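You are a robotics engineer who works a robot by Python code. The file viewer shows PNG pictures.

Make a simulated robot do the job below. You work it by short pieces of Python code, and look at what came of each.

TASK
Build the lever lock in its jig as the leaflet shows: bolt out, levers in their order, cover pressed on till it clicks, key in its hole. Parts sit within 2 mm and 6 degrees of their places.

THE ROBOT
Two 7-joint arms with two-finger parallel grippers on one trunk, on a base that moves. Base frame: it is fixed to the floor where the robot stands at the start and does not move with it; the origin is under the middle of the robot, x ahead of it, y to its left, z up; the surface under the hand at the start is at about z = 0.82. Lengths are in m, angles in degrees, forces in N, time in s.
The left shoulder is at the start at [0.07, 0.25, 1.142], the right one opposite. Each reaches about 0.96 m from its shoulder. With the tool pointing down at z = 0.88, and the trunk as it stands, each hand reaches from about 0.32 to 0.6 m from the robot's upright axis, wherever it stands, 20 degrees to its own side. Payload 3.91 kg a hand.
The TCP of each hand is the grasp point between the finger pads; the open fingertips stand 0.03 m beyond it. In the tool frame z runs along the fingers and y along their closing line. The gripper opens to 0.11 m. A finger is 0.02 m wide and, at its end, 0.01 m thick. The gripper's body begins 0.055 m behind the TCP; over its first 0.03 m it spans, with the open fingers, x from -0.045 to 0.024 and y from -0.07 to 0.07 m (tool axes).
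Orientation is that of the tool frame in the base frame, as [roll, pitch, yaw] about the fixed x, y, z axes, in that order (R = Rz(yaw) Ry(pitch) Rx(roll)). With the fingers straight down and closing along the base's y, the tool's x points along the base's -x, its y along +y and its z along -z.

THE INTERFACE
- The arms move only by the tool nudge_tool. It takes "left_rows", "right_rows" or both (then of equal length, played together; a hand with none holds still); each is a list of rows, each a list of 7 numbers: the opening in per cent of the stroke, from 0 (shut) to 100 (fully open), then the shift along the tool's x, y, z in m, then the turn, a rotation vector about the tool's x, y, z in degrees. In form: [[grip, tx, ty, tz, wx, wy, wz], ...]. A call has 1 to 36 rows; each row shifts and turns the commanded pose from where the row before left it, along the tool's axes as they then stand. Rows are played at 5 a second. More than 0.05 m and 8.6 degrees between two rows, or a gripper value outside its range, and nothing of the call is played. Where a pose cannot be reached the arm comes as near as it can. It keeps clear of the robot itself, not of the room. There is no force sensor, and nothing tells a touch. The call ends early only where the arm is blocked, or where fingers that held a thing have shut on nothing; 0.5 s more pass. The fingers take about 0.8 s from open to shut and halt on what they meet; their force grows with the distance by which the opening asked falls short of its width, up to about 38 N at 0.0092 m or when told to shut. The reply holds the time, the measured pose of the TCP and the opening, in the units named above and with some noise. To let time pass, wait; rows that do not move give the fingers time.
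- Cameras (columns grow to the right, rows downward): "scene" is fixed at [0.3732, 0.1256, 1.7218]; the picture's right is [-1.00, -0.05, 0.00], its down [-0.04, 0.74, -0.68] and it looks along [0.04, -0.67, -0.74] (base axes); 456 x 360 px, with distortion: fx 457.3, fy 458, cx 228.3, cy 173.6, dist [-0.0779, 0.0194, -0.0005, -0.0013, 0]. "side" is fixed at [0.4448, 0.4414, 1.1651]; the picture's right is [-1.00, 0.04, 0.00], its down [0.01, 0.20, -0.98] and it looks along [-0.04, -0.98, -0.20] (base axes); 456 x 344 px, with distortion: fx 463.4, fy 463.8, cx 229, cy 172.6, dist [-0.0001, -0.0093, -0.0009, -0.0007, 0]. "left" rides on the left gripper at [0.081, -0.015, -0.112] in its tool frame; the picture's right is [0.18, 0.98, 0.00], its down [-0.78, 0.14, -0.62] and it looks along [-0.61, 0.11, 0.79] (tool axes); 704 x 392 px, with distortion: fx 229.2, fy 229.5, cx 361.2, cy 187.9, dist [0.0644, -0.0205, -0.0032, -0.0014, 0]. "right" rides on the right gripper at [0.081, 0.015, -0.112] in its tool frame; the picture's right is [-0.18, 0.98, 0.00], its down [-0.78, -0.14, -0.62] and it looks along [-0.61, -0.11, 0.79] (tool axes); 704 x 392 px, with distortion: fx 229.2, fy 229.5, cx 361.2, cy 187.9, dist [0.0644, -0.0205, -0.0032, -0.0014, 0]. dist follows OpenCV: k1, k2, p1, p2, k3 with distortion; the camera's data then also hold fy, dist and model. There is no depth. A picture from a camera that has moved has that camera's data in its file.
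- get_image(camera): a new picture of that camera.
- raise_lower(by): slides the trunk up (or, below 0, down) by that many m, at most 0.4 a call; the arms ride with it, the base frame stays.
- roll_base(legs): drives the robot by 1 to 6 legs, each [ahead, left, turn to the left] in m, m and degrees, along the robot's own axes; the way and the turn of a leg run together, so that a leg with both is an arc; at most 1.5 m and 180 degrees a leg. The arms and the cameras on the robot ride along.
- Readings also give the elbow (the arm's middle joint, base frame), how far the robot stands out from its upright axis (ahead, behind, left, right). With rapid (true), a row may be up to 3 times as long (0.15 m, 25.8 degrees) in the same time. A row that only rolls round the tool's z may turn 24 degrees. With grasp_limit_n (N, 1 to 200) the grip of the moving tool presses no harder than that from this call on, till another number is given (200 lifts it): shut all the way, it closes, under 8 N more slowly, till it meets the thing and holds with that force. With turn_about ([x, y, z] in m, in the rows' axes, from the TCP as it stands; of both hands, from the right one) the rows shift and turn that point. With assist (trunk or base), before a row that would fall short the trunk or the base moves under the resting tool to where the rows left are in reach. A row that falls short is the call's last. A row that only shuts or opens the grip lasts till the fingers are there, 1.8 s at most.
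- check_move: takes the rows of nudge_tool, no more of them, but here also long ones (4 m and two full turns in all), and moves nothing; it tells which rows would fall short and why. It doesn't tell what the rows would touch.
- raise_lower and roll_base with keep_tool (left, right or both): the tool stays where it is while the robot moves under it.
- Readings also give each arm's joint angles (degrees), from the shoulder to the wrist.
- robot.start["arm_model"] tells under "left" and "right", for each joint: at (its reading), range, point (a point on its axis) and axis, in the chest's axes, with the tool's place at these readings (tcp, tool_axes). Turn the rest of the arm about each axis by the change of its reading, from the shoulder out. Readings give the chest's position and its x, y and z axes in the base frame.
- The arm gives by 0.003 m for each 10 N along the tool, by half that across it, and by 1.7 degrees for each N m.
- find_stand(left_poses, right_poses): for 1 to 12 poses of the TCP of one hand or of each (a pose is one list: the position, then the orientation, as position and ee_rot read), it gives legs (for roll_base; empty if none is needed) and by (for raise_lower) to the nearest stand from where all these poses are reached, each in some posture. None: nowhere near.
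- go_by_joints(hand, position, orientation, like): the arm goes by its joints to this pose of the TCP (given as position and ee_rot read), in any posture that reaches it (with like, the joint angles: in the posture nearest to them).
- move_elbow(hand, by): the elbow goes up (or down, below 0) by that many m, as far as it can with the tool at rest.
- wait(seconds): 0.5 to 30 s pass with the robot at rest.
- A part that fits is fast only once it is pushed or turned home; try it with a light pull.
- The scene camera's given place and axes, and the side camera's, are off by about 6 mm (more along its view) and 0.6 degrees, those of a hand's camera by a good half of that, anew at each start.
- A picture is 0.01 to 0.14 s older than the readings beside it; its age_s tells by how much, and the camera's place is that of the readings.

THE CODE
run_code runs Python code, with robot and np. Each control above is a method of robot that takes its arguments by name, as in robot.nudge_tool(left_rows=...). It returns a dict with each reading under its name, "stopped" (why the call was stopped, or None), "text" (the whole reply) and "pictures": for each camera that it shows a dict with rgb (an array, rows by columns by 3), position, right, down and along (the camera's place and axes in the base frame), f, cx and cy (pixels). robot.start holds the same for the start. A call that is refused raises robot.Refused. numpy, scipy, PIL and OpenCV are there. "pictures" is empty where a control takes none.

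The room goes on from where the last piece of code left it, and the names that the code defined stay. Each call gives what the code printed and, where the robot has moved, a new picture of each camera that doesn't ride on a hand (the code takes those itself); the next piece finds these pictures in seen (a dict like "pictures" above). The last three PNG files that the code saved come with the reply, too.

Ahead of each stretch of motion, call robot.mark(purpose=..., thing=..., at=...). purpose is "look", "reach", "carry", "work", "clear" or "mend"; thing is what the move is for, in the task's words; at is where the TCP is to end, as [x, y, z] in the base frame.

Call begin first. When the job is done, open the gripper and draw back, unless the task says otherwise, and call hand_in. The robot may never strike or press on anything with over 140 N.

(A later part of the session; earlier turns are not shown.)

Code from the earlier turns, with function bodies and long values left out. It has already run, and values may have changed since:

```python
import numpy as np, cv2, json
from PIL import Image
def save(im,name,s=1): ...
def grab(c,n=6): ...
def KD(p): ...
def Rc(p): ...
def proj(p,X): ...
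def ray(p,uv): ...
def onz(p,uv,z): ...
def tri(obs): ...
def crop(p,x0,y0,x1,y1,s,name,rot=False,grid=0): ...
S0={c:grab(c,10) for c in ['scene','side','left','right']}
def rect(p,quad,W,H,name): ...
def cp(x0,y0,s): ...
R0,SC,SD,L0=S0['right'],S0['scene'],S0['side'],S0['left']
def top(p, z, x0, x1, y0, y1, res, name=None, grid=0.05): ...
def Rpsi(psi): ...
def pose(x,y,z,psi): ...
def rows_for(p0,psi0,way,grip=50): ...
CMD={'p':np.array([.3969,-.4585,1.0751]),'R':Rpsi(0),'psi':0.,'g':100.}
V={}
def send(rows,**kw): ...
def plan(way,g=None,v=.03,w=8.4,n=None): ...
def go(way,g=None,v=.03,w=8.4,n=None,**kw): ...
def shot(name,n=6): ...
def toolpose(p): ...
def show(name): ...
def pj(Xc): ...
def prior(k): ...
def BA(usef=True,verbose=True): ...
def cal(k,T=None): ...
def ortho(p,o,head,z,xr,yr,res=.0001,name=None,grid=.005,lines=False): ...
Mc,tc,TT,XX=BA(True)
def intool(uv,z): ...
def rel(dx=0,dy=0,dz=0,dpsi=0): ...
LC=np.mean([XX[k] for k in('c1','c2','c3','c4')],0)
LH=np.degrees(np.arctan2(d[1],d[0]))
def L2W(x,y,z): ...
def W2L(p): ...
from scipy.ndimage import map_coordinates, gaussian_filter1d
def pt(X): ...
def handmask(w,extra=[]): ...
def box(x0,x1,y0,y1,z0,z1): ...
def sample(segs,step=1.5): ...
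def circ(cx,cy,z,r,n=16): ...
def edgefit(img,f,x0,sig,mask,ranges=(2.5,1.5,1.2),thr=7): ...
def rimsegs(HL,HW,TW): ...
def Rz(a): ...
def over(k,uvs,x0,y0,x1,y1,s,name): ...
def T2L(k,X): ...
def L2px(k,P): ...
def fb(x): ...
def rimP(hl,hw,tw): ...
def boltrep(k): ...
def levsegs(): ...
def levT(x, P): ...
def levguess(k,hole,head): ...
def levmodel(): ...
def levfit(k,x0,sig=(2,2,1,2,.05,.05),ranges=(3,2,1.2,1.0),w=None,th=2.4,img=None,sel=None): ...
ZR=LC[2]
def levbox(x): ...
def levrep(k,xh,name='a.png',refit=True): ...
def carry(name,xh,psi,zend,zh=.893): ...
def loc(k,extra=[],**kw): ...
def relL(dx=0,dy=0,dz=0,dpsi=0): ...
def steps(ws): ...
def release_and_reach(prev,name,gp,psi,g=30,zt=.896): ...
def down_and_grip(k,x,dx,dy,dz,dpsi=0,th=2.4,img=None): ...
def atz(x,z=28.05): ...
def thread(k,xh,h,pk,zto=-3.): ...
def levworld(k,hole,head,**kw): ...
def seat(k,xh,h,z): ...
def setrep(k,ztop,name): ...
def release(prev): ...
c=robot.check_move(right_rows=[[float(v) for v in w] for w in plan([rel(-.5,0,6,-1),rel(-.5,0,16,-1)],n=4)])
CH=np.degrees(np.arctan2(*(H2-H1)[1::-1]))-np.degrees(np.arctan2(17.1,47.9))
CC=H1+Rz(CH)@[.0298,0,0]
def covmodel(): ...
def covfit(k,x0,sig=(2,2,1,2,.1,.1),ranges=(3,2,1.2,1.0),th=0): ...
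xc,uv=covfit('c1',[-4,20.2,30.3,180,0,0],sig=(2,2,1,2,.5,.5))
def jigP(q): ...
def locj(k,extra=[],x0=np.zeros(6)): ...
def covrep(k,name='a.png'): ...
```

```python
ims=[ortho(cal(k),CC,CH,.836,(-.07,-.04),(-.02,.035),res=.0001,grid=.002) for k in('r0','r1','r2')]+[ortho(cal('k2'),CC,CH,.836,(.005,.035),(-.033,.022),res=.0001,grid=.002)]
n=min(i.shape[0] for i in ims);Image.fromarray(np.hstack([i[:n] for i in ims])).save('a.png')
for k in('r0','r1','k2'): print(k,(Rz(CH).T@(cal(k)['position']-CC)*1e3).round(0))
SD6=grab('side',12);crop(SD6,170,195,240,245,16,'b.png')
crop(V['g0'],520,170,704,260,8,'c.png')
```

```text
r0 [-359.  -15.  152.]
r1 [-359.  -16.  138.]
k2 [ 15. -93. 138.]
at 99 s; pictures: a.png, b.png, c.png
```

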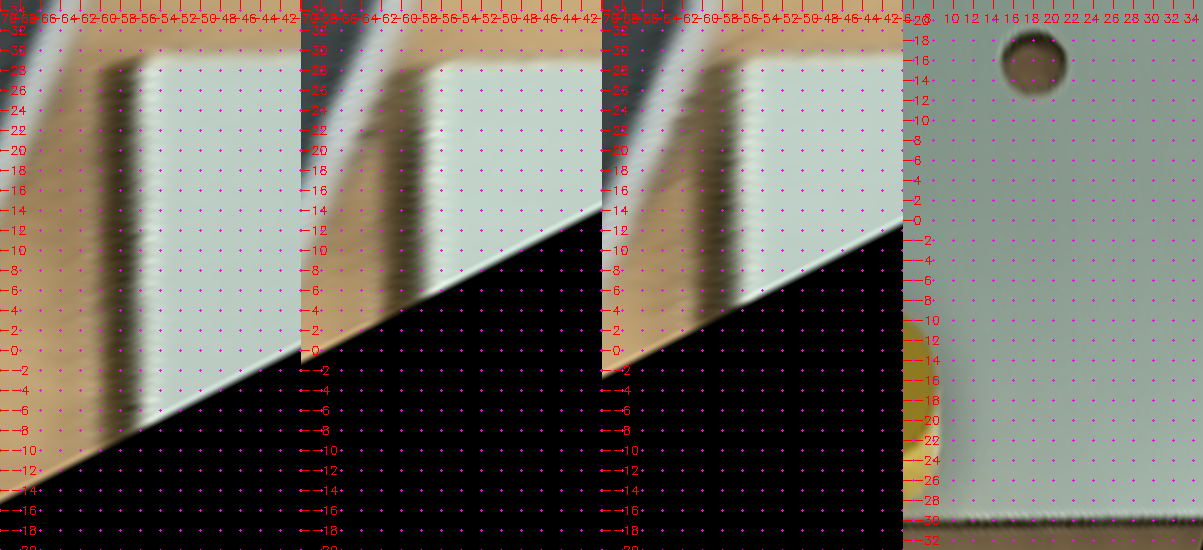

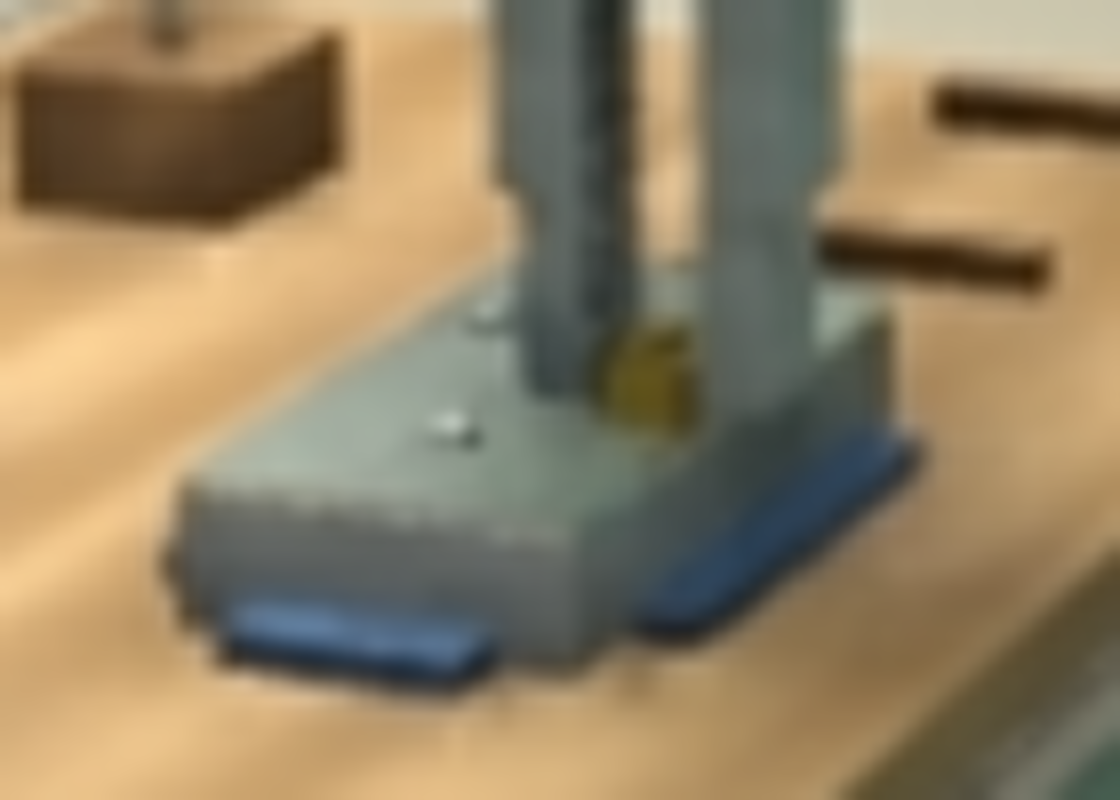

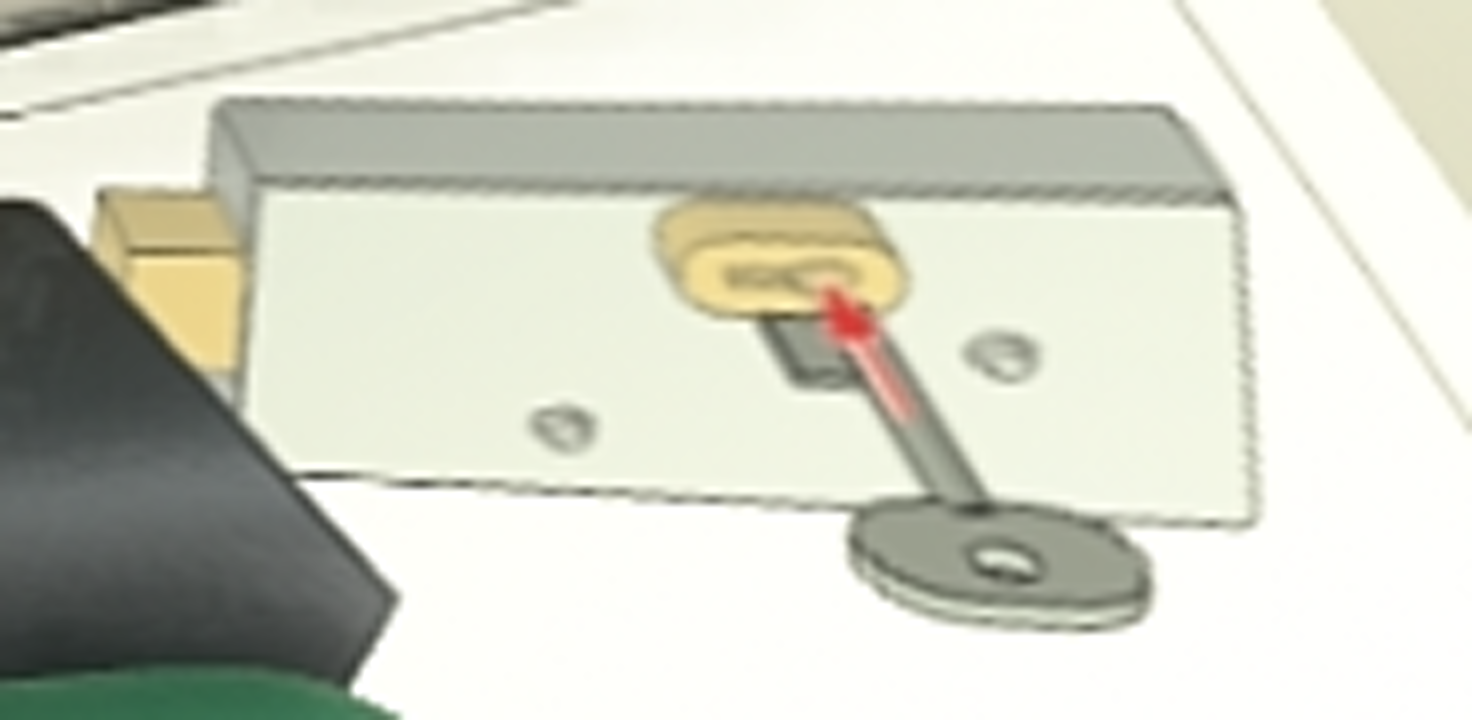

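```python
r=send(steps([relL(0,0,5),relL(0,0,10),relL(0,0,12.5),relL(0,0,14)]));shot('c7');o=covrep('c7')
SD7=grab('side',12)
def strip(ps,x0,y0,x1,y1,s): return np.hstack([cv2.resize(p['rgb'][y0:y1,x0:x1],None,fx=s,fy=s,interpolation=cv2.INTER_CUBIC) for p in ps])
ks=[V[k] for k in('c3','c4','c5','c6','c7')]
Image.fromarray(np.vstack([strip(ks,374,98,396,120,12),strip(ks,404,159,426,181,12)])).save('b.png')
Image.fromarray(strip([SD6,SD7],175,200,232,242,12)).save('c.png')
```

```text
t 100.2 stopped None cmd [ 0.4417 -0.5264  0.8893] -113.48 meas [0.4408, -0.5231, 0.8895] [-179.6, 0.3, 66.4] w 0.0146 q7 -42.4
c7 d [-0.57 -0.02 -0.92  0.02 -0.02  0.07] {'n': 150, 'mad': 0.1, 'sd': array([0.07, 0.07, 0.12, 0.06, 0.07, 0.05])} TCP in lock [ -5.41 -20.44  34.61] yaw-LH -0.09 true-cmd [-1.11  3.11 -1.62]
c7 cover [ -4.73  20.36  30.93 179.98   0.53  -0.01] {'n': 184, 'mad': 0.18, 'sd': array([0.05, 0.04, 0.13, 0.04, 0.2 , 0.36])} boss [-0.74  0.35 30.89]
held pivot hole [-0.36 -0.35  2.72] post hole [-0.37 -0.33  2.9 ] corner tops [2.75 3.42 2.38 3.05]
refit pivot hole [-0.48 -0.28  3.67] post hole [-0.46 -0.34  3.36] corner tops [3.99 3.56 3.54 3.12]
at 100 s; pictures: scene, side, a.png, b.png, c.png
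```

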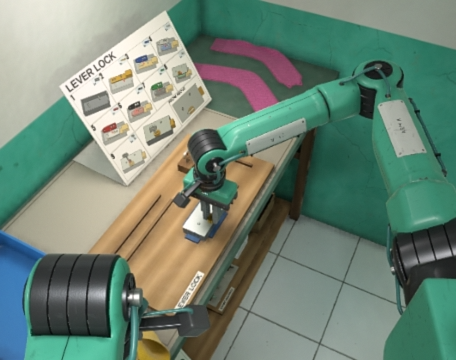

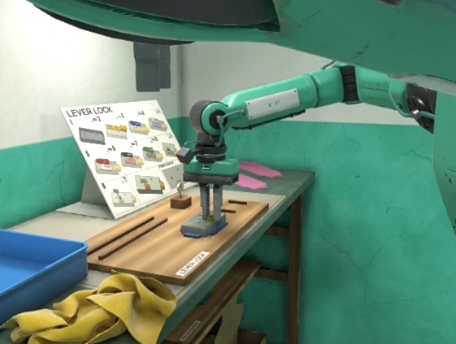

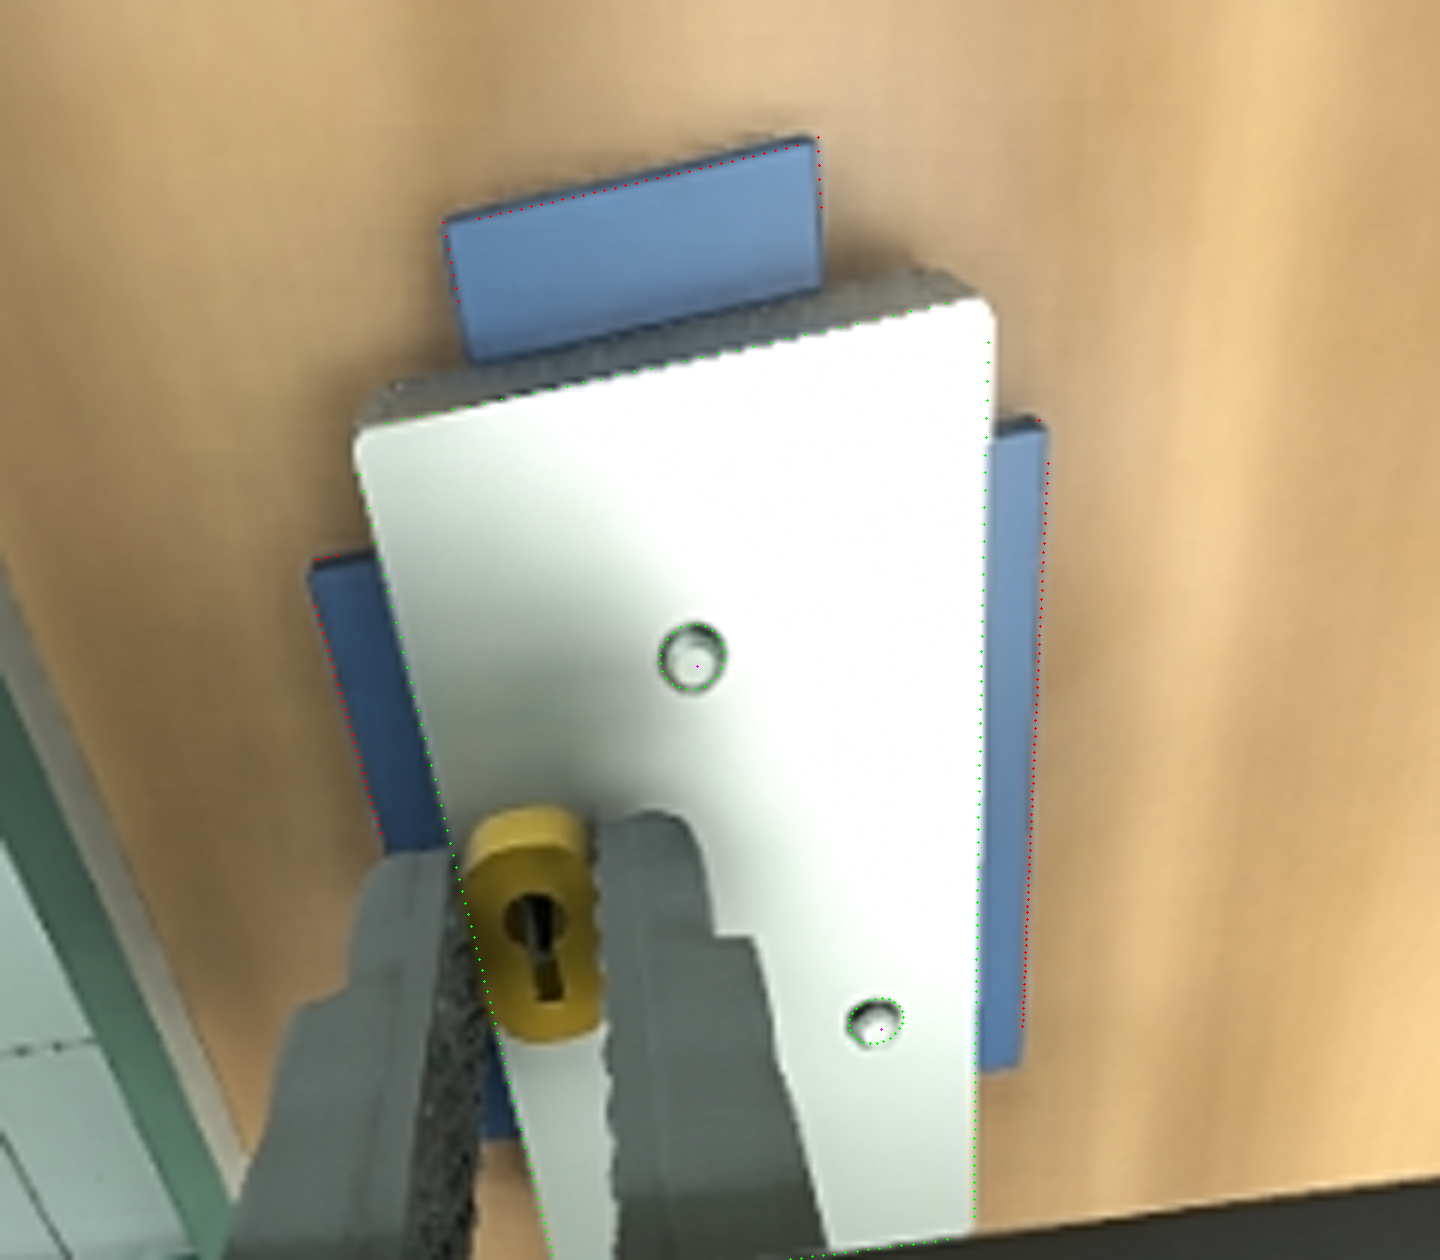

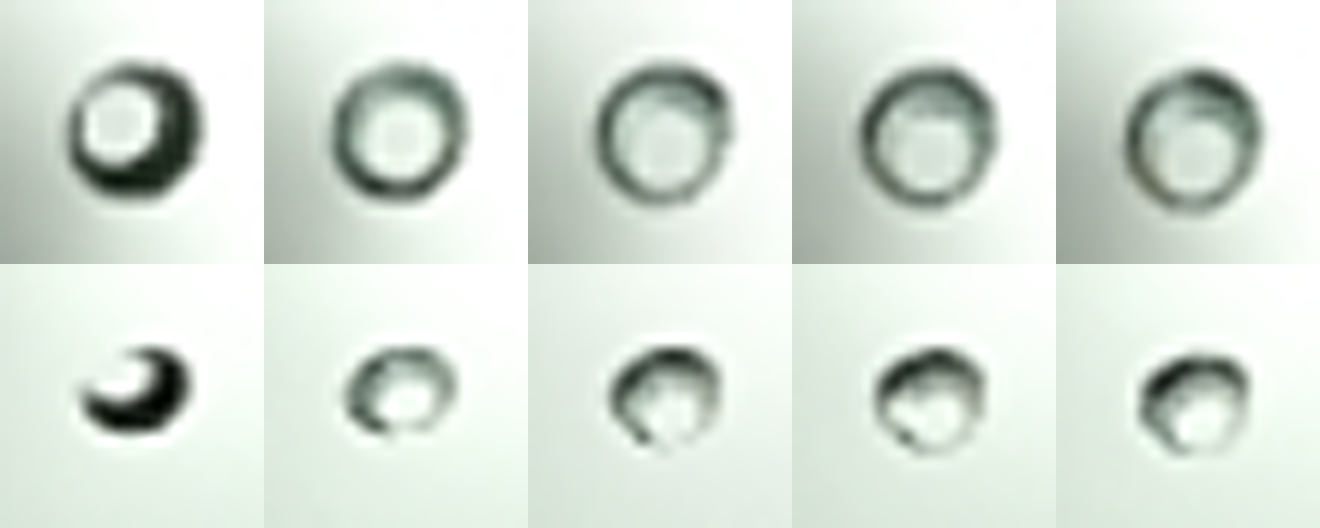

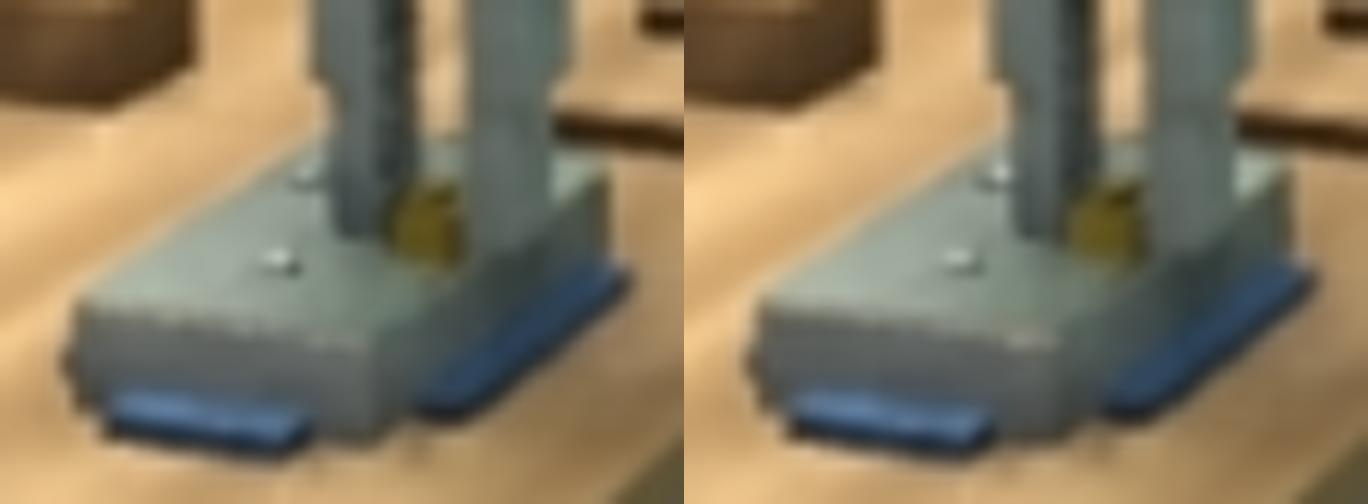

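```python
r=send(steps([relL(0,0,1.1),relL(0,0,2.2)]));shot('c8');o=covrep('c8')
SD8=grab('side',12)
ks=[V[k] for k in('c4','c5','c6','c7','c8')]
Image.fromarray(np.vstack([strip(ks,374,98,396,120,12),strip(ks,404,159,426,181,12)])).save('b.png')
Image.fromarray(strip([SD7,SD8],175,200,232,242,12)).save('c.png')
```

```text
t 100.9 stopped None cmd [ 0.4417 -0.5264  0.8915] -113.48 meas [0.4406, -0.5231, 0.8915] [-179.6, -0.1, 66.3] w 0.0146 q7 -42.6
c8 d [-0.14 -1.04  0.14  0.02 -0.02  0.09] {'n': 150, 'mad': 0.1, 'sd': array([0.08, 0.07, 0.12, 0.06, 0.07, 0.05])} TCP in lock [ -5.19 -20.31  38.05] yaw-LH -0.1 true-cmd [-1.08  2.86 -0.38]
c8 cover [ -4.73  20.36  31.01 179.95   0.42  -0.18] {'n': 185, 'mad': 0.19, 'sd': array([0.04, 0.04, 0.12, 0.04, 0.17, 0.38])} boss [-0.75  0.35 30.92]
held pivot hole [-0.35 -0.25  6.32] post hole [-0.36 -0.24  6.16] corner tops [6.54 6.47 6.12 6.05]
refit pivot hole [-0.47 -0.2   7.13] post hole [-0.46 -0.24  6.52] corner tops [7.68 6.71 7.02 6.05]
at 101 s; pictures: scene, side, a.png, b.png, c.png
```

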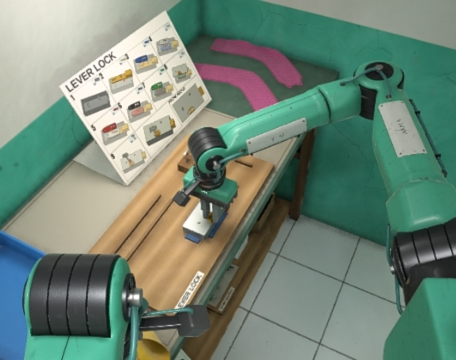

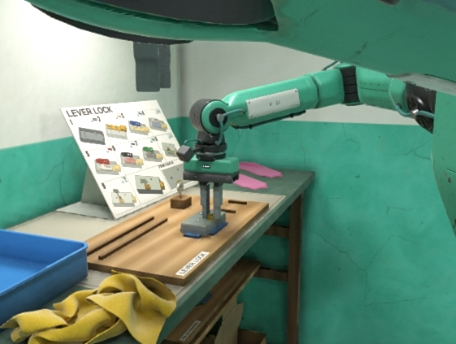

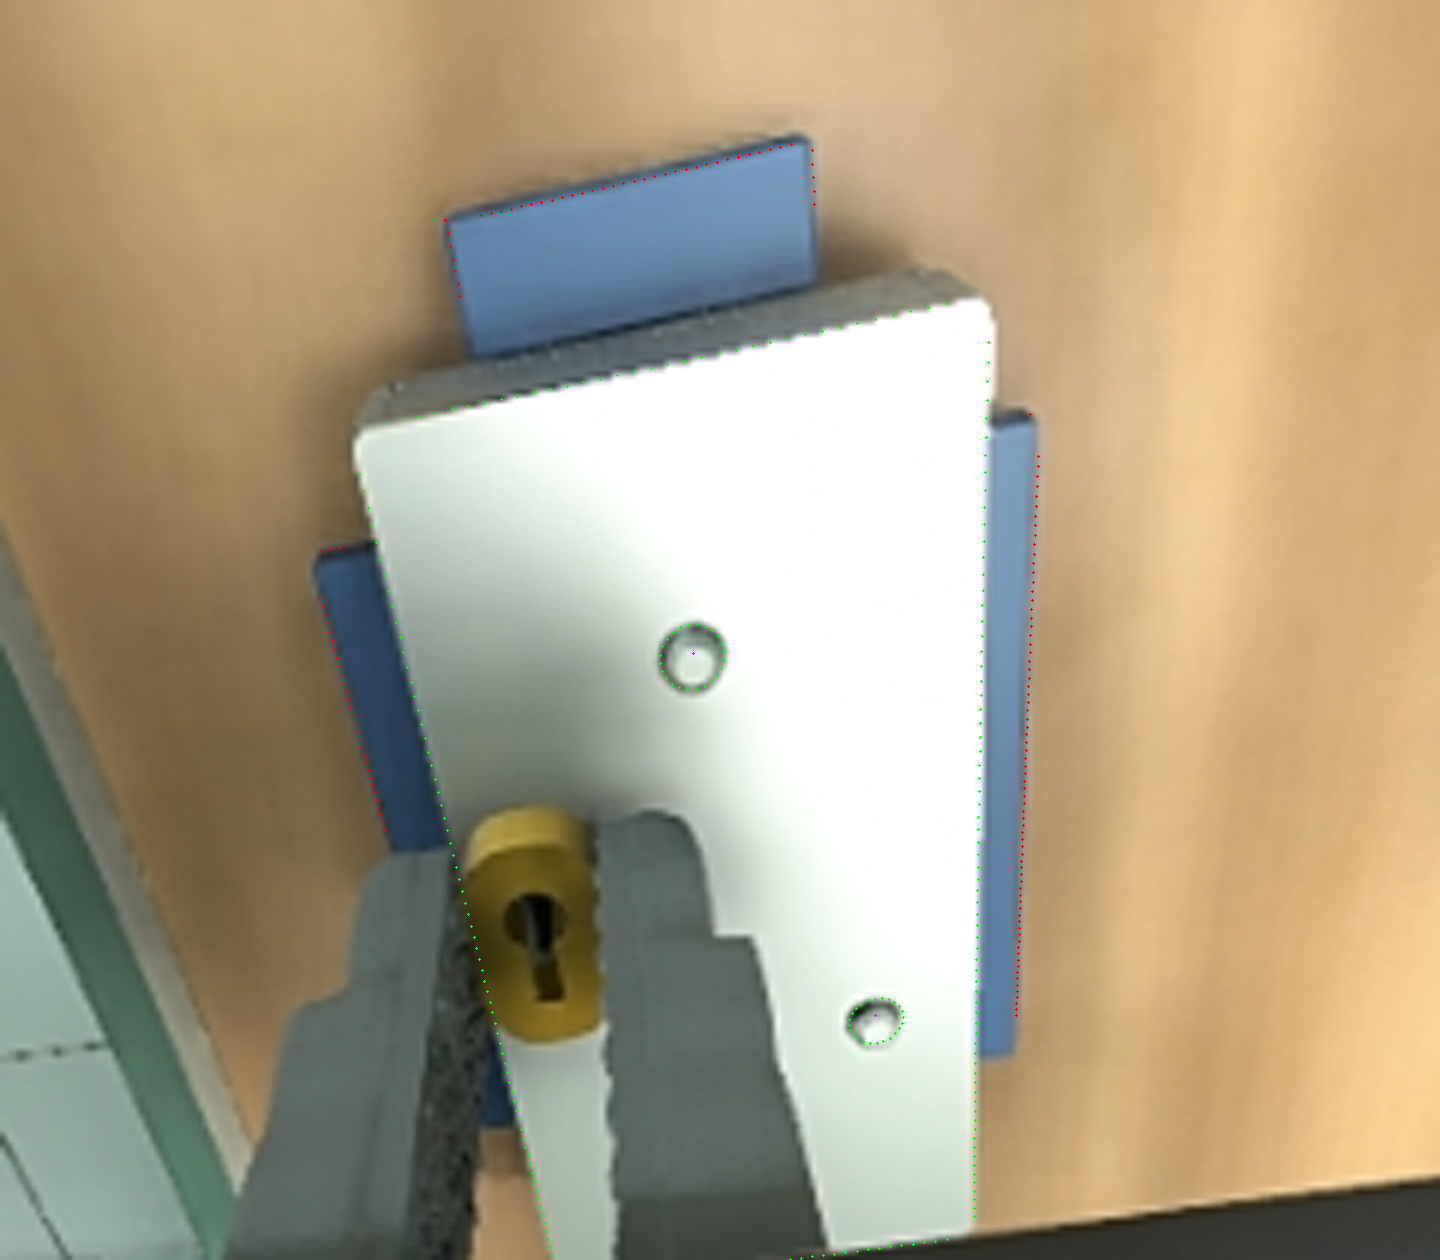

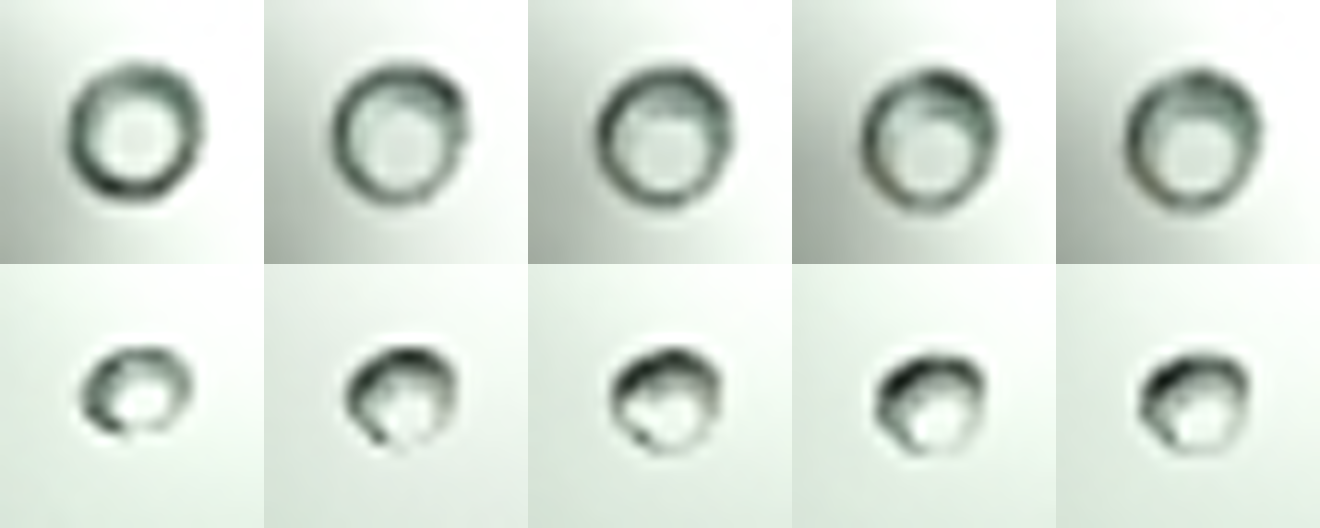

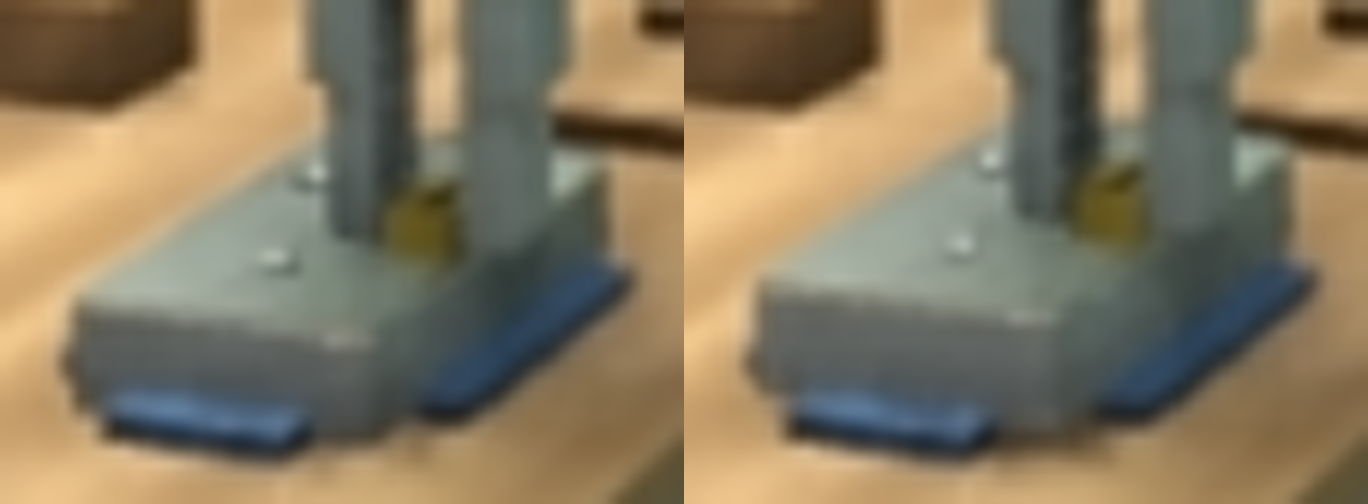

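```python
def wallprof(p):
    zs=np.arange(-14,14,.25);ys=np.arange(-18,24,.25);Y,Z=np.meshgrid(ys,zs)
    W=LC+np.c_[np.full(Y.size,-55.85),Y.ravel(),Z.ravel()]@Rz(LH).T/1e3
    off=np.mean([c(782,530)-proj(SD,XX['c1'])[0],c(552,505)-proj(SD,XX['c2'])[0]],0)
    uv=proj(p,W)+off;I=(p['rgb'].astype('f4')/255)**2.2
    return zs,np.array([map_coordinates(I[...,ch],[uv[:,1],uv[:,0]],order=3).reshape(Y.shape).mean(1) for ch in range(3)])
c=cp(120,170,9)
im=np.full((600,1120,3),255,np.uint8)
for p,col in[(S0['side'],(0,0,0)),(SD6,(255,0,0)),(SD7,(0,160,0)),(SD8,(0,0,255))]:
    zs,pr_=wallprof(p);cv2.polylines(im,[np.int32(np.c_[(zs+14)*40,600-pr_[1]*1400])],False,col,2)
for z in range(-14,14,2): cv2.line(im,((z+14)*40,0),((z+14)*40,600),(200,200,200),1);cv2.putText(im,str(z),((z+14)*40,590),0,.5,(0,0,0),1)
Image.fromarray(im).save('a.png')
```

```text
at 101 s; pictures: a.png
```

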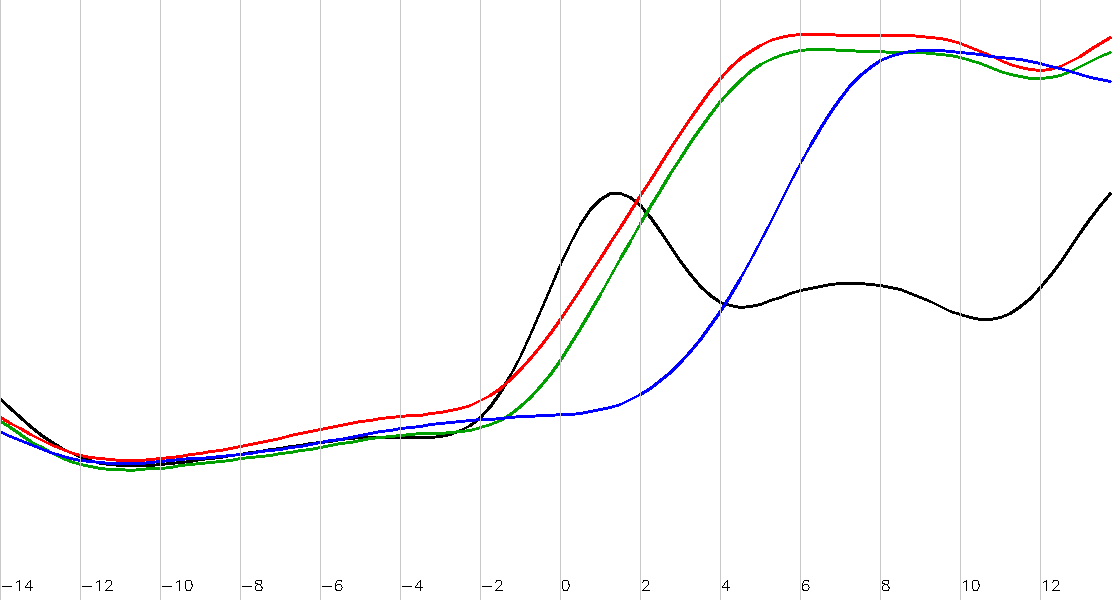

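```python
r=send(steps([relL(0,-.15,-1.8),relL(0,-.2,-3.8),relL(0,-.2,-5.6)]));shot('c9');o=covrep('c9')
KO=np.array([.518,-.707,0])
ims=[ortho(cal(k),KO,LH,.856,(-.03,.03),(-.025,.025),res=.00013) for k in('v4','v5','r0','r1','g0','b0')]
Image.fromarray(np.vstack([np.hstack(ims[:3]),np.hstack(ims[3:])])).save('b.png')
def vert(p,o,head,y,xr,zr,res=.00012):
    xs=np.arange(*xr,res);zs=np.arange(zr[1],zr[0],-res);X,Z=np.meshgrid(xs,zs)
    W=np.c_[X.ravel(),np.full(X.size,y),Z.ravel()]@Rz(head).T+[o[0],o[1],0];uv=pj((W-p['position'])@Rc(p).T).astype('f4')
    im=cv2.remap(p['rgb'],uv[:,0].reshape(X.shape),uv[:,1].reshape(X.shape),cv2.INTER_CUBIC)
    for z in np.arange(np.ceil(zr[0]/.005)*.005,zr[1],.005):
        r=int((zr[1]-z)/res);cv2.putText(im,'%.3f'%z,(0,r+4),0,.4,(255,0,0),1)
        for x in np.arange(-.02,.021,.005): cv2.circle(im,(int((x-xr[0])/res),r),1+int(abs(x)<1e-6),(255,0,255),-1)
    return im
Image.fromarray(np.hstack([vert(cal(k),KO,LH,-.002,(-.027,.027),(.83,.91)) for k in('b0','g0','g2')])).save('c.png')
```

```text
t 101.9 stopped None cmd [ 0.4415 -0.5263  0.8859] -113.48 meas [0.4398, -0.5226, 0.8887] [-179.9, 0.2, 66.3] w 0.0146 q7 -42.1
c9 d [-0.29 -0.43 -0.66  0.03 -0.02  0.13] {'n': 150, 'mad': 0.1, 'sd': array([0.07, 0.08, 0.12, 0.07, 0.06, 0.05])} TCP in lock [ -5.58 -21.27  34.32] yaw-LH -0.21 true-cmd [-1.62  3.52  1.49]
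c9 cover [ -4.7   20.35  30.94 179.96   0.38  -0.12] {'n': 184, 'mad': 0.11, 'sd': array([0.04, 0.04, 0.12, 0.04, 0.17, 0.37])} boss [-0.72  0.35 30.87]
held pivot hole [-0.5  -0.96  2.55] post hole [-0.47 -1.04  2.81] corner tops [2.43 3.08 2.37 3.01]
refit pivot hole [-0.64 -0.91  3.41] post hole [-0.59 -1.05  3.27] corner tops [3.57 3.4  3.33 3.17]
at 102 s; pictures: scene, side, a.png, b.png, c.png
```

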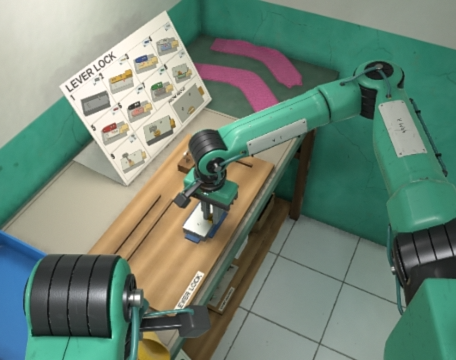

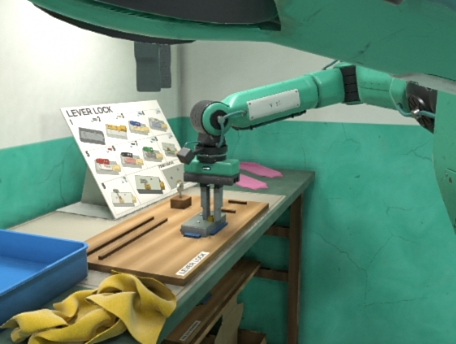

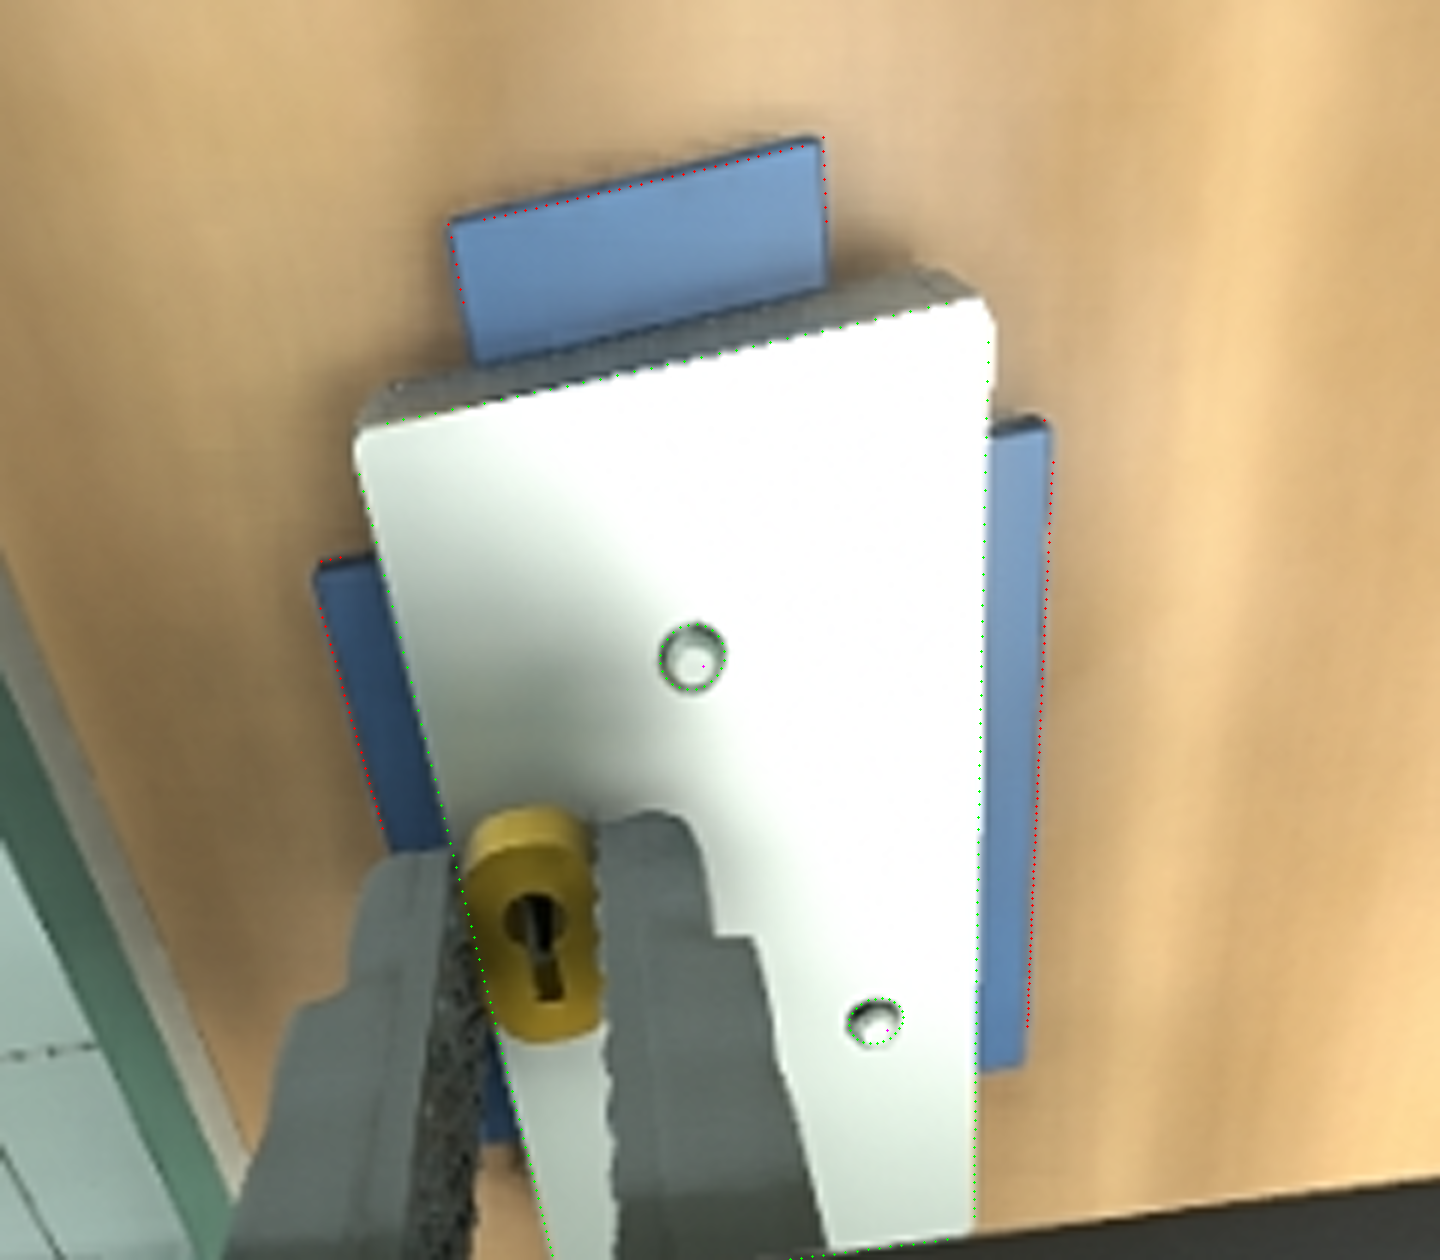

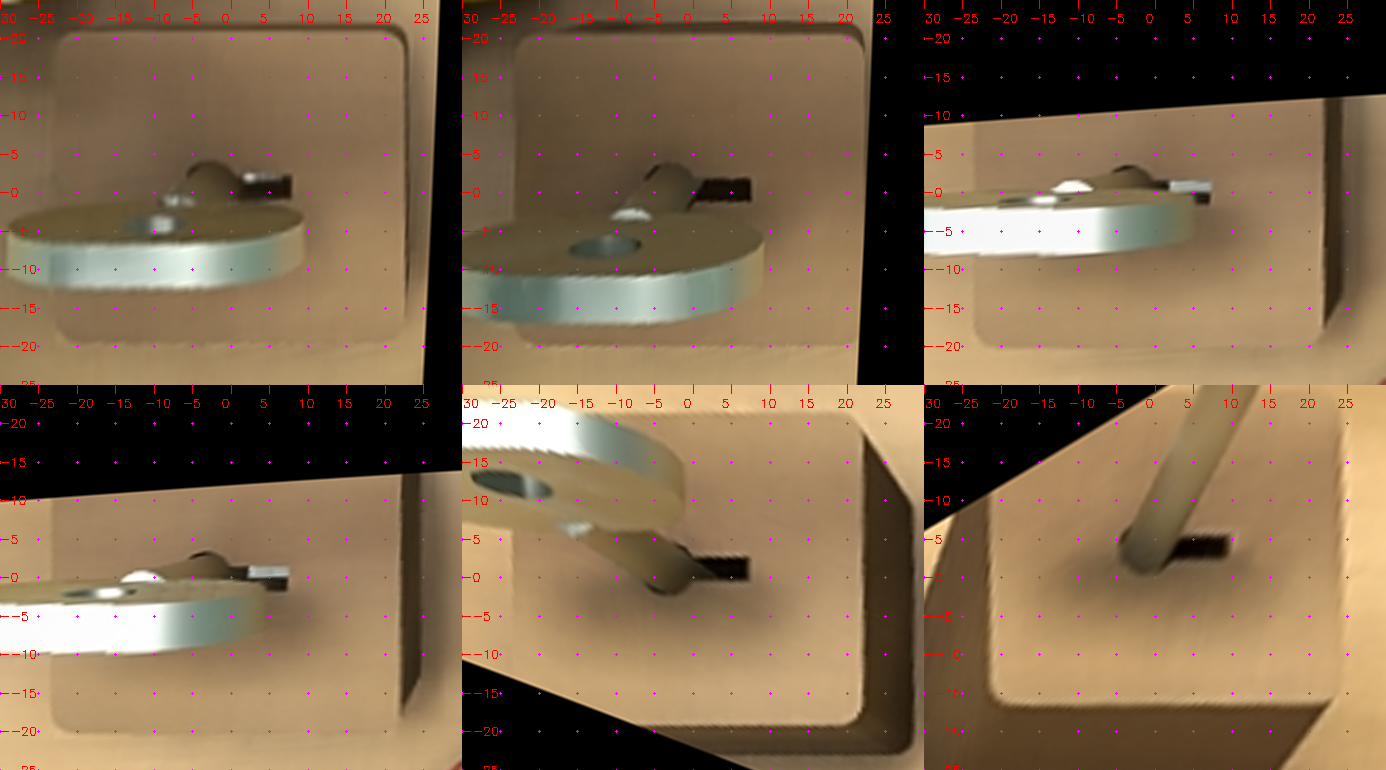

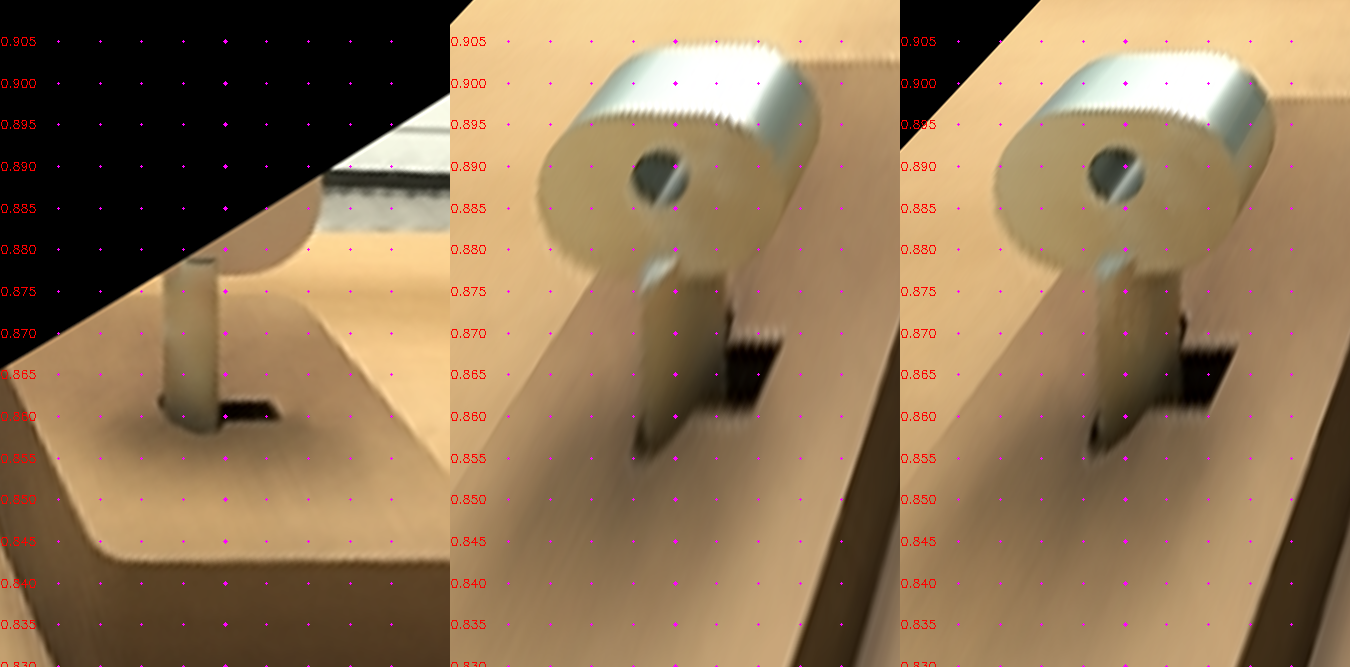

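```python
OFF=np.array([-.0014,.0028,-.0003]);p=CMD['p'].copy()
robot.mark(purpose='clear',thing='cover',at=[round(p[0]+OFF[0],4),round(p[1]+OFF[1],4),.915])
CMD['g']=20.;send([[20,0,0,0,0,0,0]]+steps([(p[0],p[1],.894,LH),(p[0],p[1],.906,LH),(p[0],p[1],.915,LH)]));shot('cov_set')
KP=KO+Rz(LH)@[-.003,.0004,0]
robot.mark(purpose='reach',thing='key',at=[round(KP[0],4),round(KP[1],4),.912])
t=np.array([KP[0],KP[1],.933])-OFF;q=p+(t-p)*.6;q2=p+(t-p)*.95
r=go([(q[0],q[1],.945,LH),(q2[0],q2[1],.942,LH),(*t,LH)],v=.028);shot('y0')
uv=locj('cov_set');g=levguess('cov_set',L2W(-.5,-1,ZR+.002),LH);x,uv2=covfit('cov_set',g);print([T2L('cov_set',levT(x,q)[0]*1e3).round(2) for q in([0,0,0],[50,0,0])])
over('cov_set',[uv,uv2],270,0,510,210,5,'b.png')
crop(V['y0'],290,70,430,200,10,'a.png',grid=10)
```

```text
t 103.5 stopped None cmd [ 0.4415 -0.5263  0.915 ] -113.48 meas [0.4404, -0.522, 0.9163] [-179.9, 0.2, 66.3] w 0.0216 q7 -42.6
t 105.7 stopped None cmd [ 0.521  -0.7072  0.9333] -113.48 meas [0.521, -0.7052, 0.9353] [-179.8, 0.2, 66.3] w 0.0216 q7 -74.6
cov_set d [-0.36 -1.17  0.12 -0.01 -0.    0.22] {'n': 165, 'mad': 0.11, 'sd': array([0.09, 0.1 , 0.14, 0.06, 0.06, 0.06])} TCP in lock [ -5.37 -20.46  62.71] yaw-LH -0.0 true-cmd [-0.96  3.    0.78]
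cov_set cover [ -4.25  19.71  58.61 179.96   0.72   0.14] {'n': 195, 'mad': 0.19, 'sd': array([0.05, 0.03, 0.16, 0.04, 0.17, 0.1 ])} boss [-0.26 -0.3  58.61]
[array([-0.83, -0.9 ,  4.07]), array([49.16, -0.87,  3.69])]
at 106 s; pictures: scene, side, b.png, a.png
```

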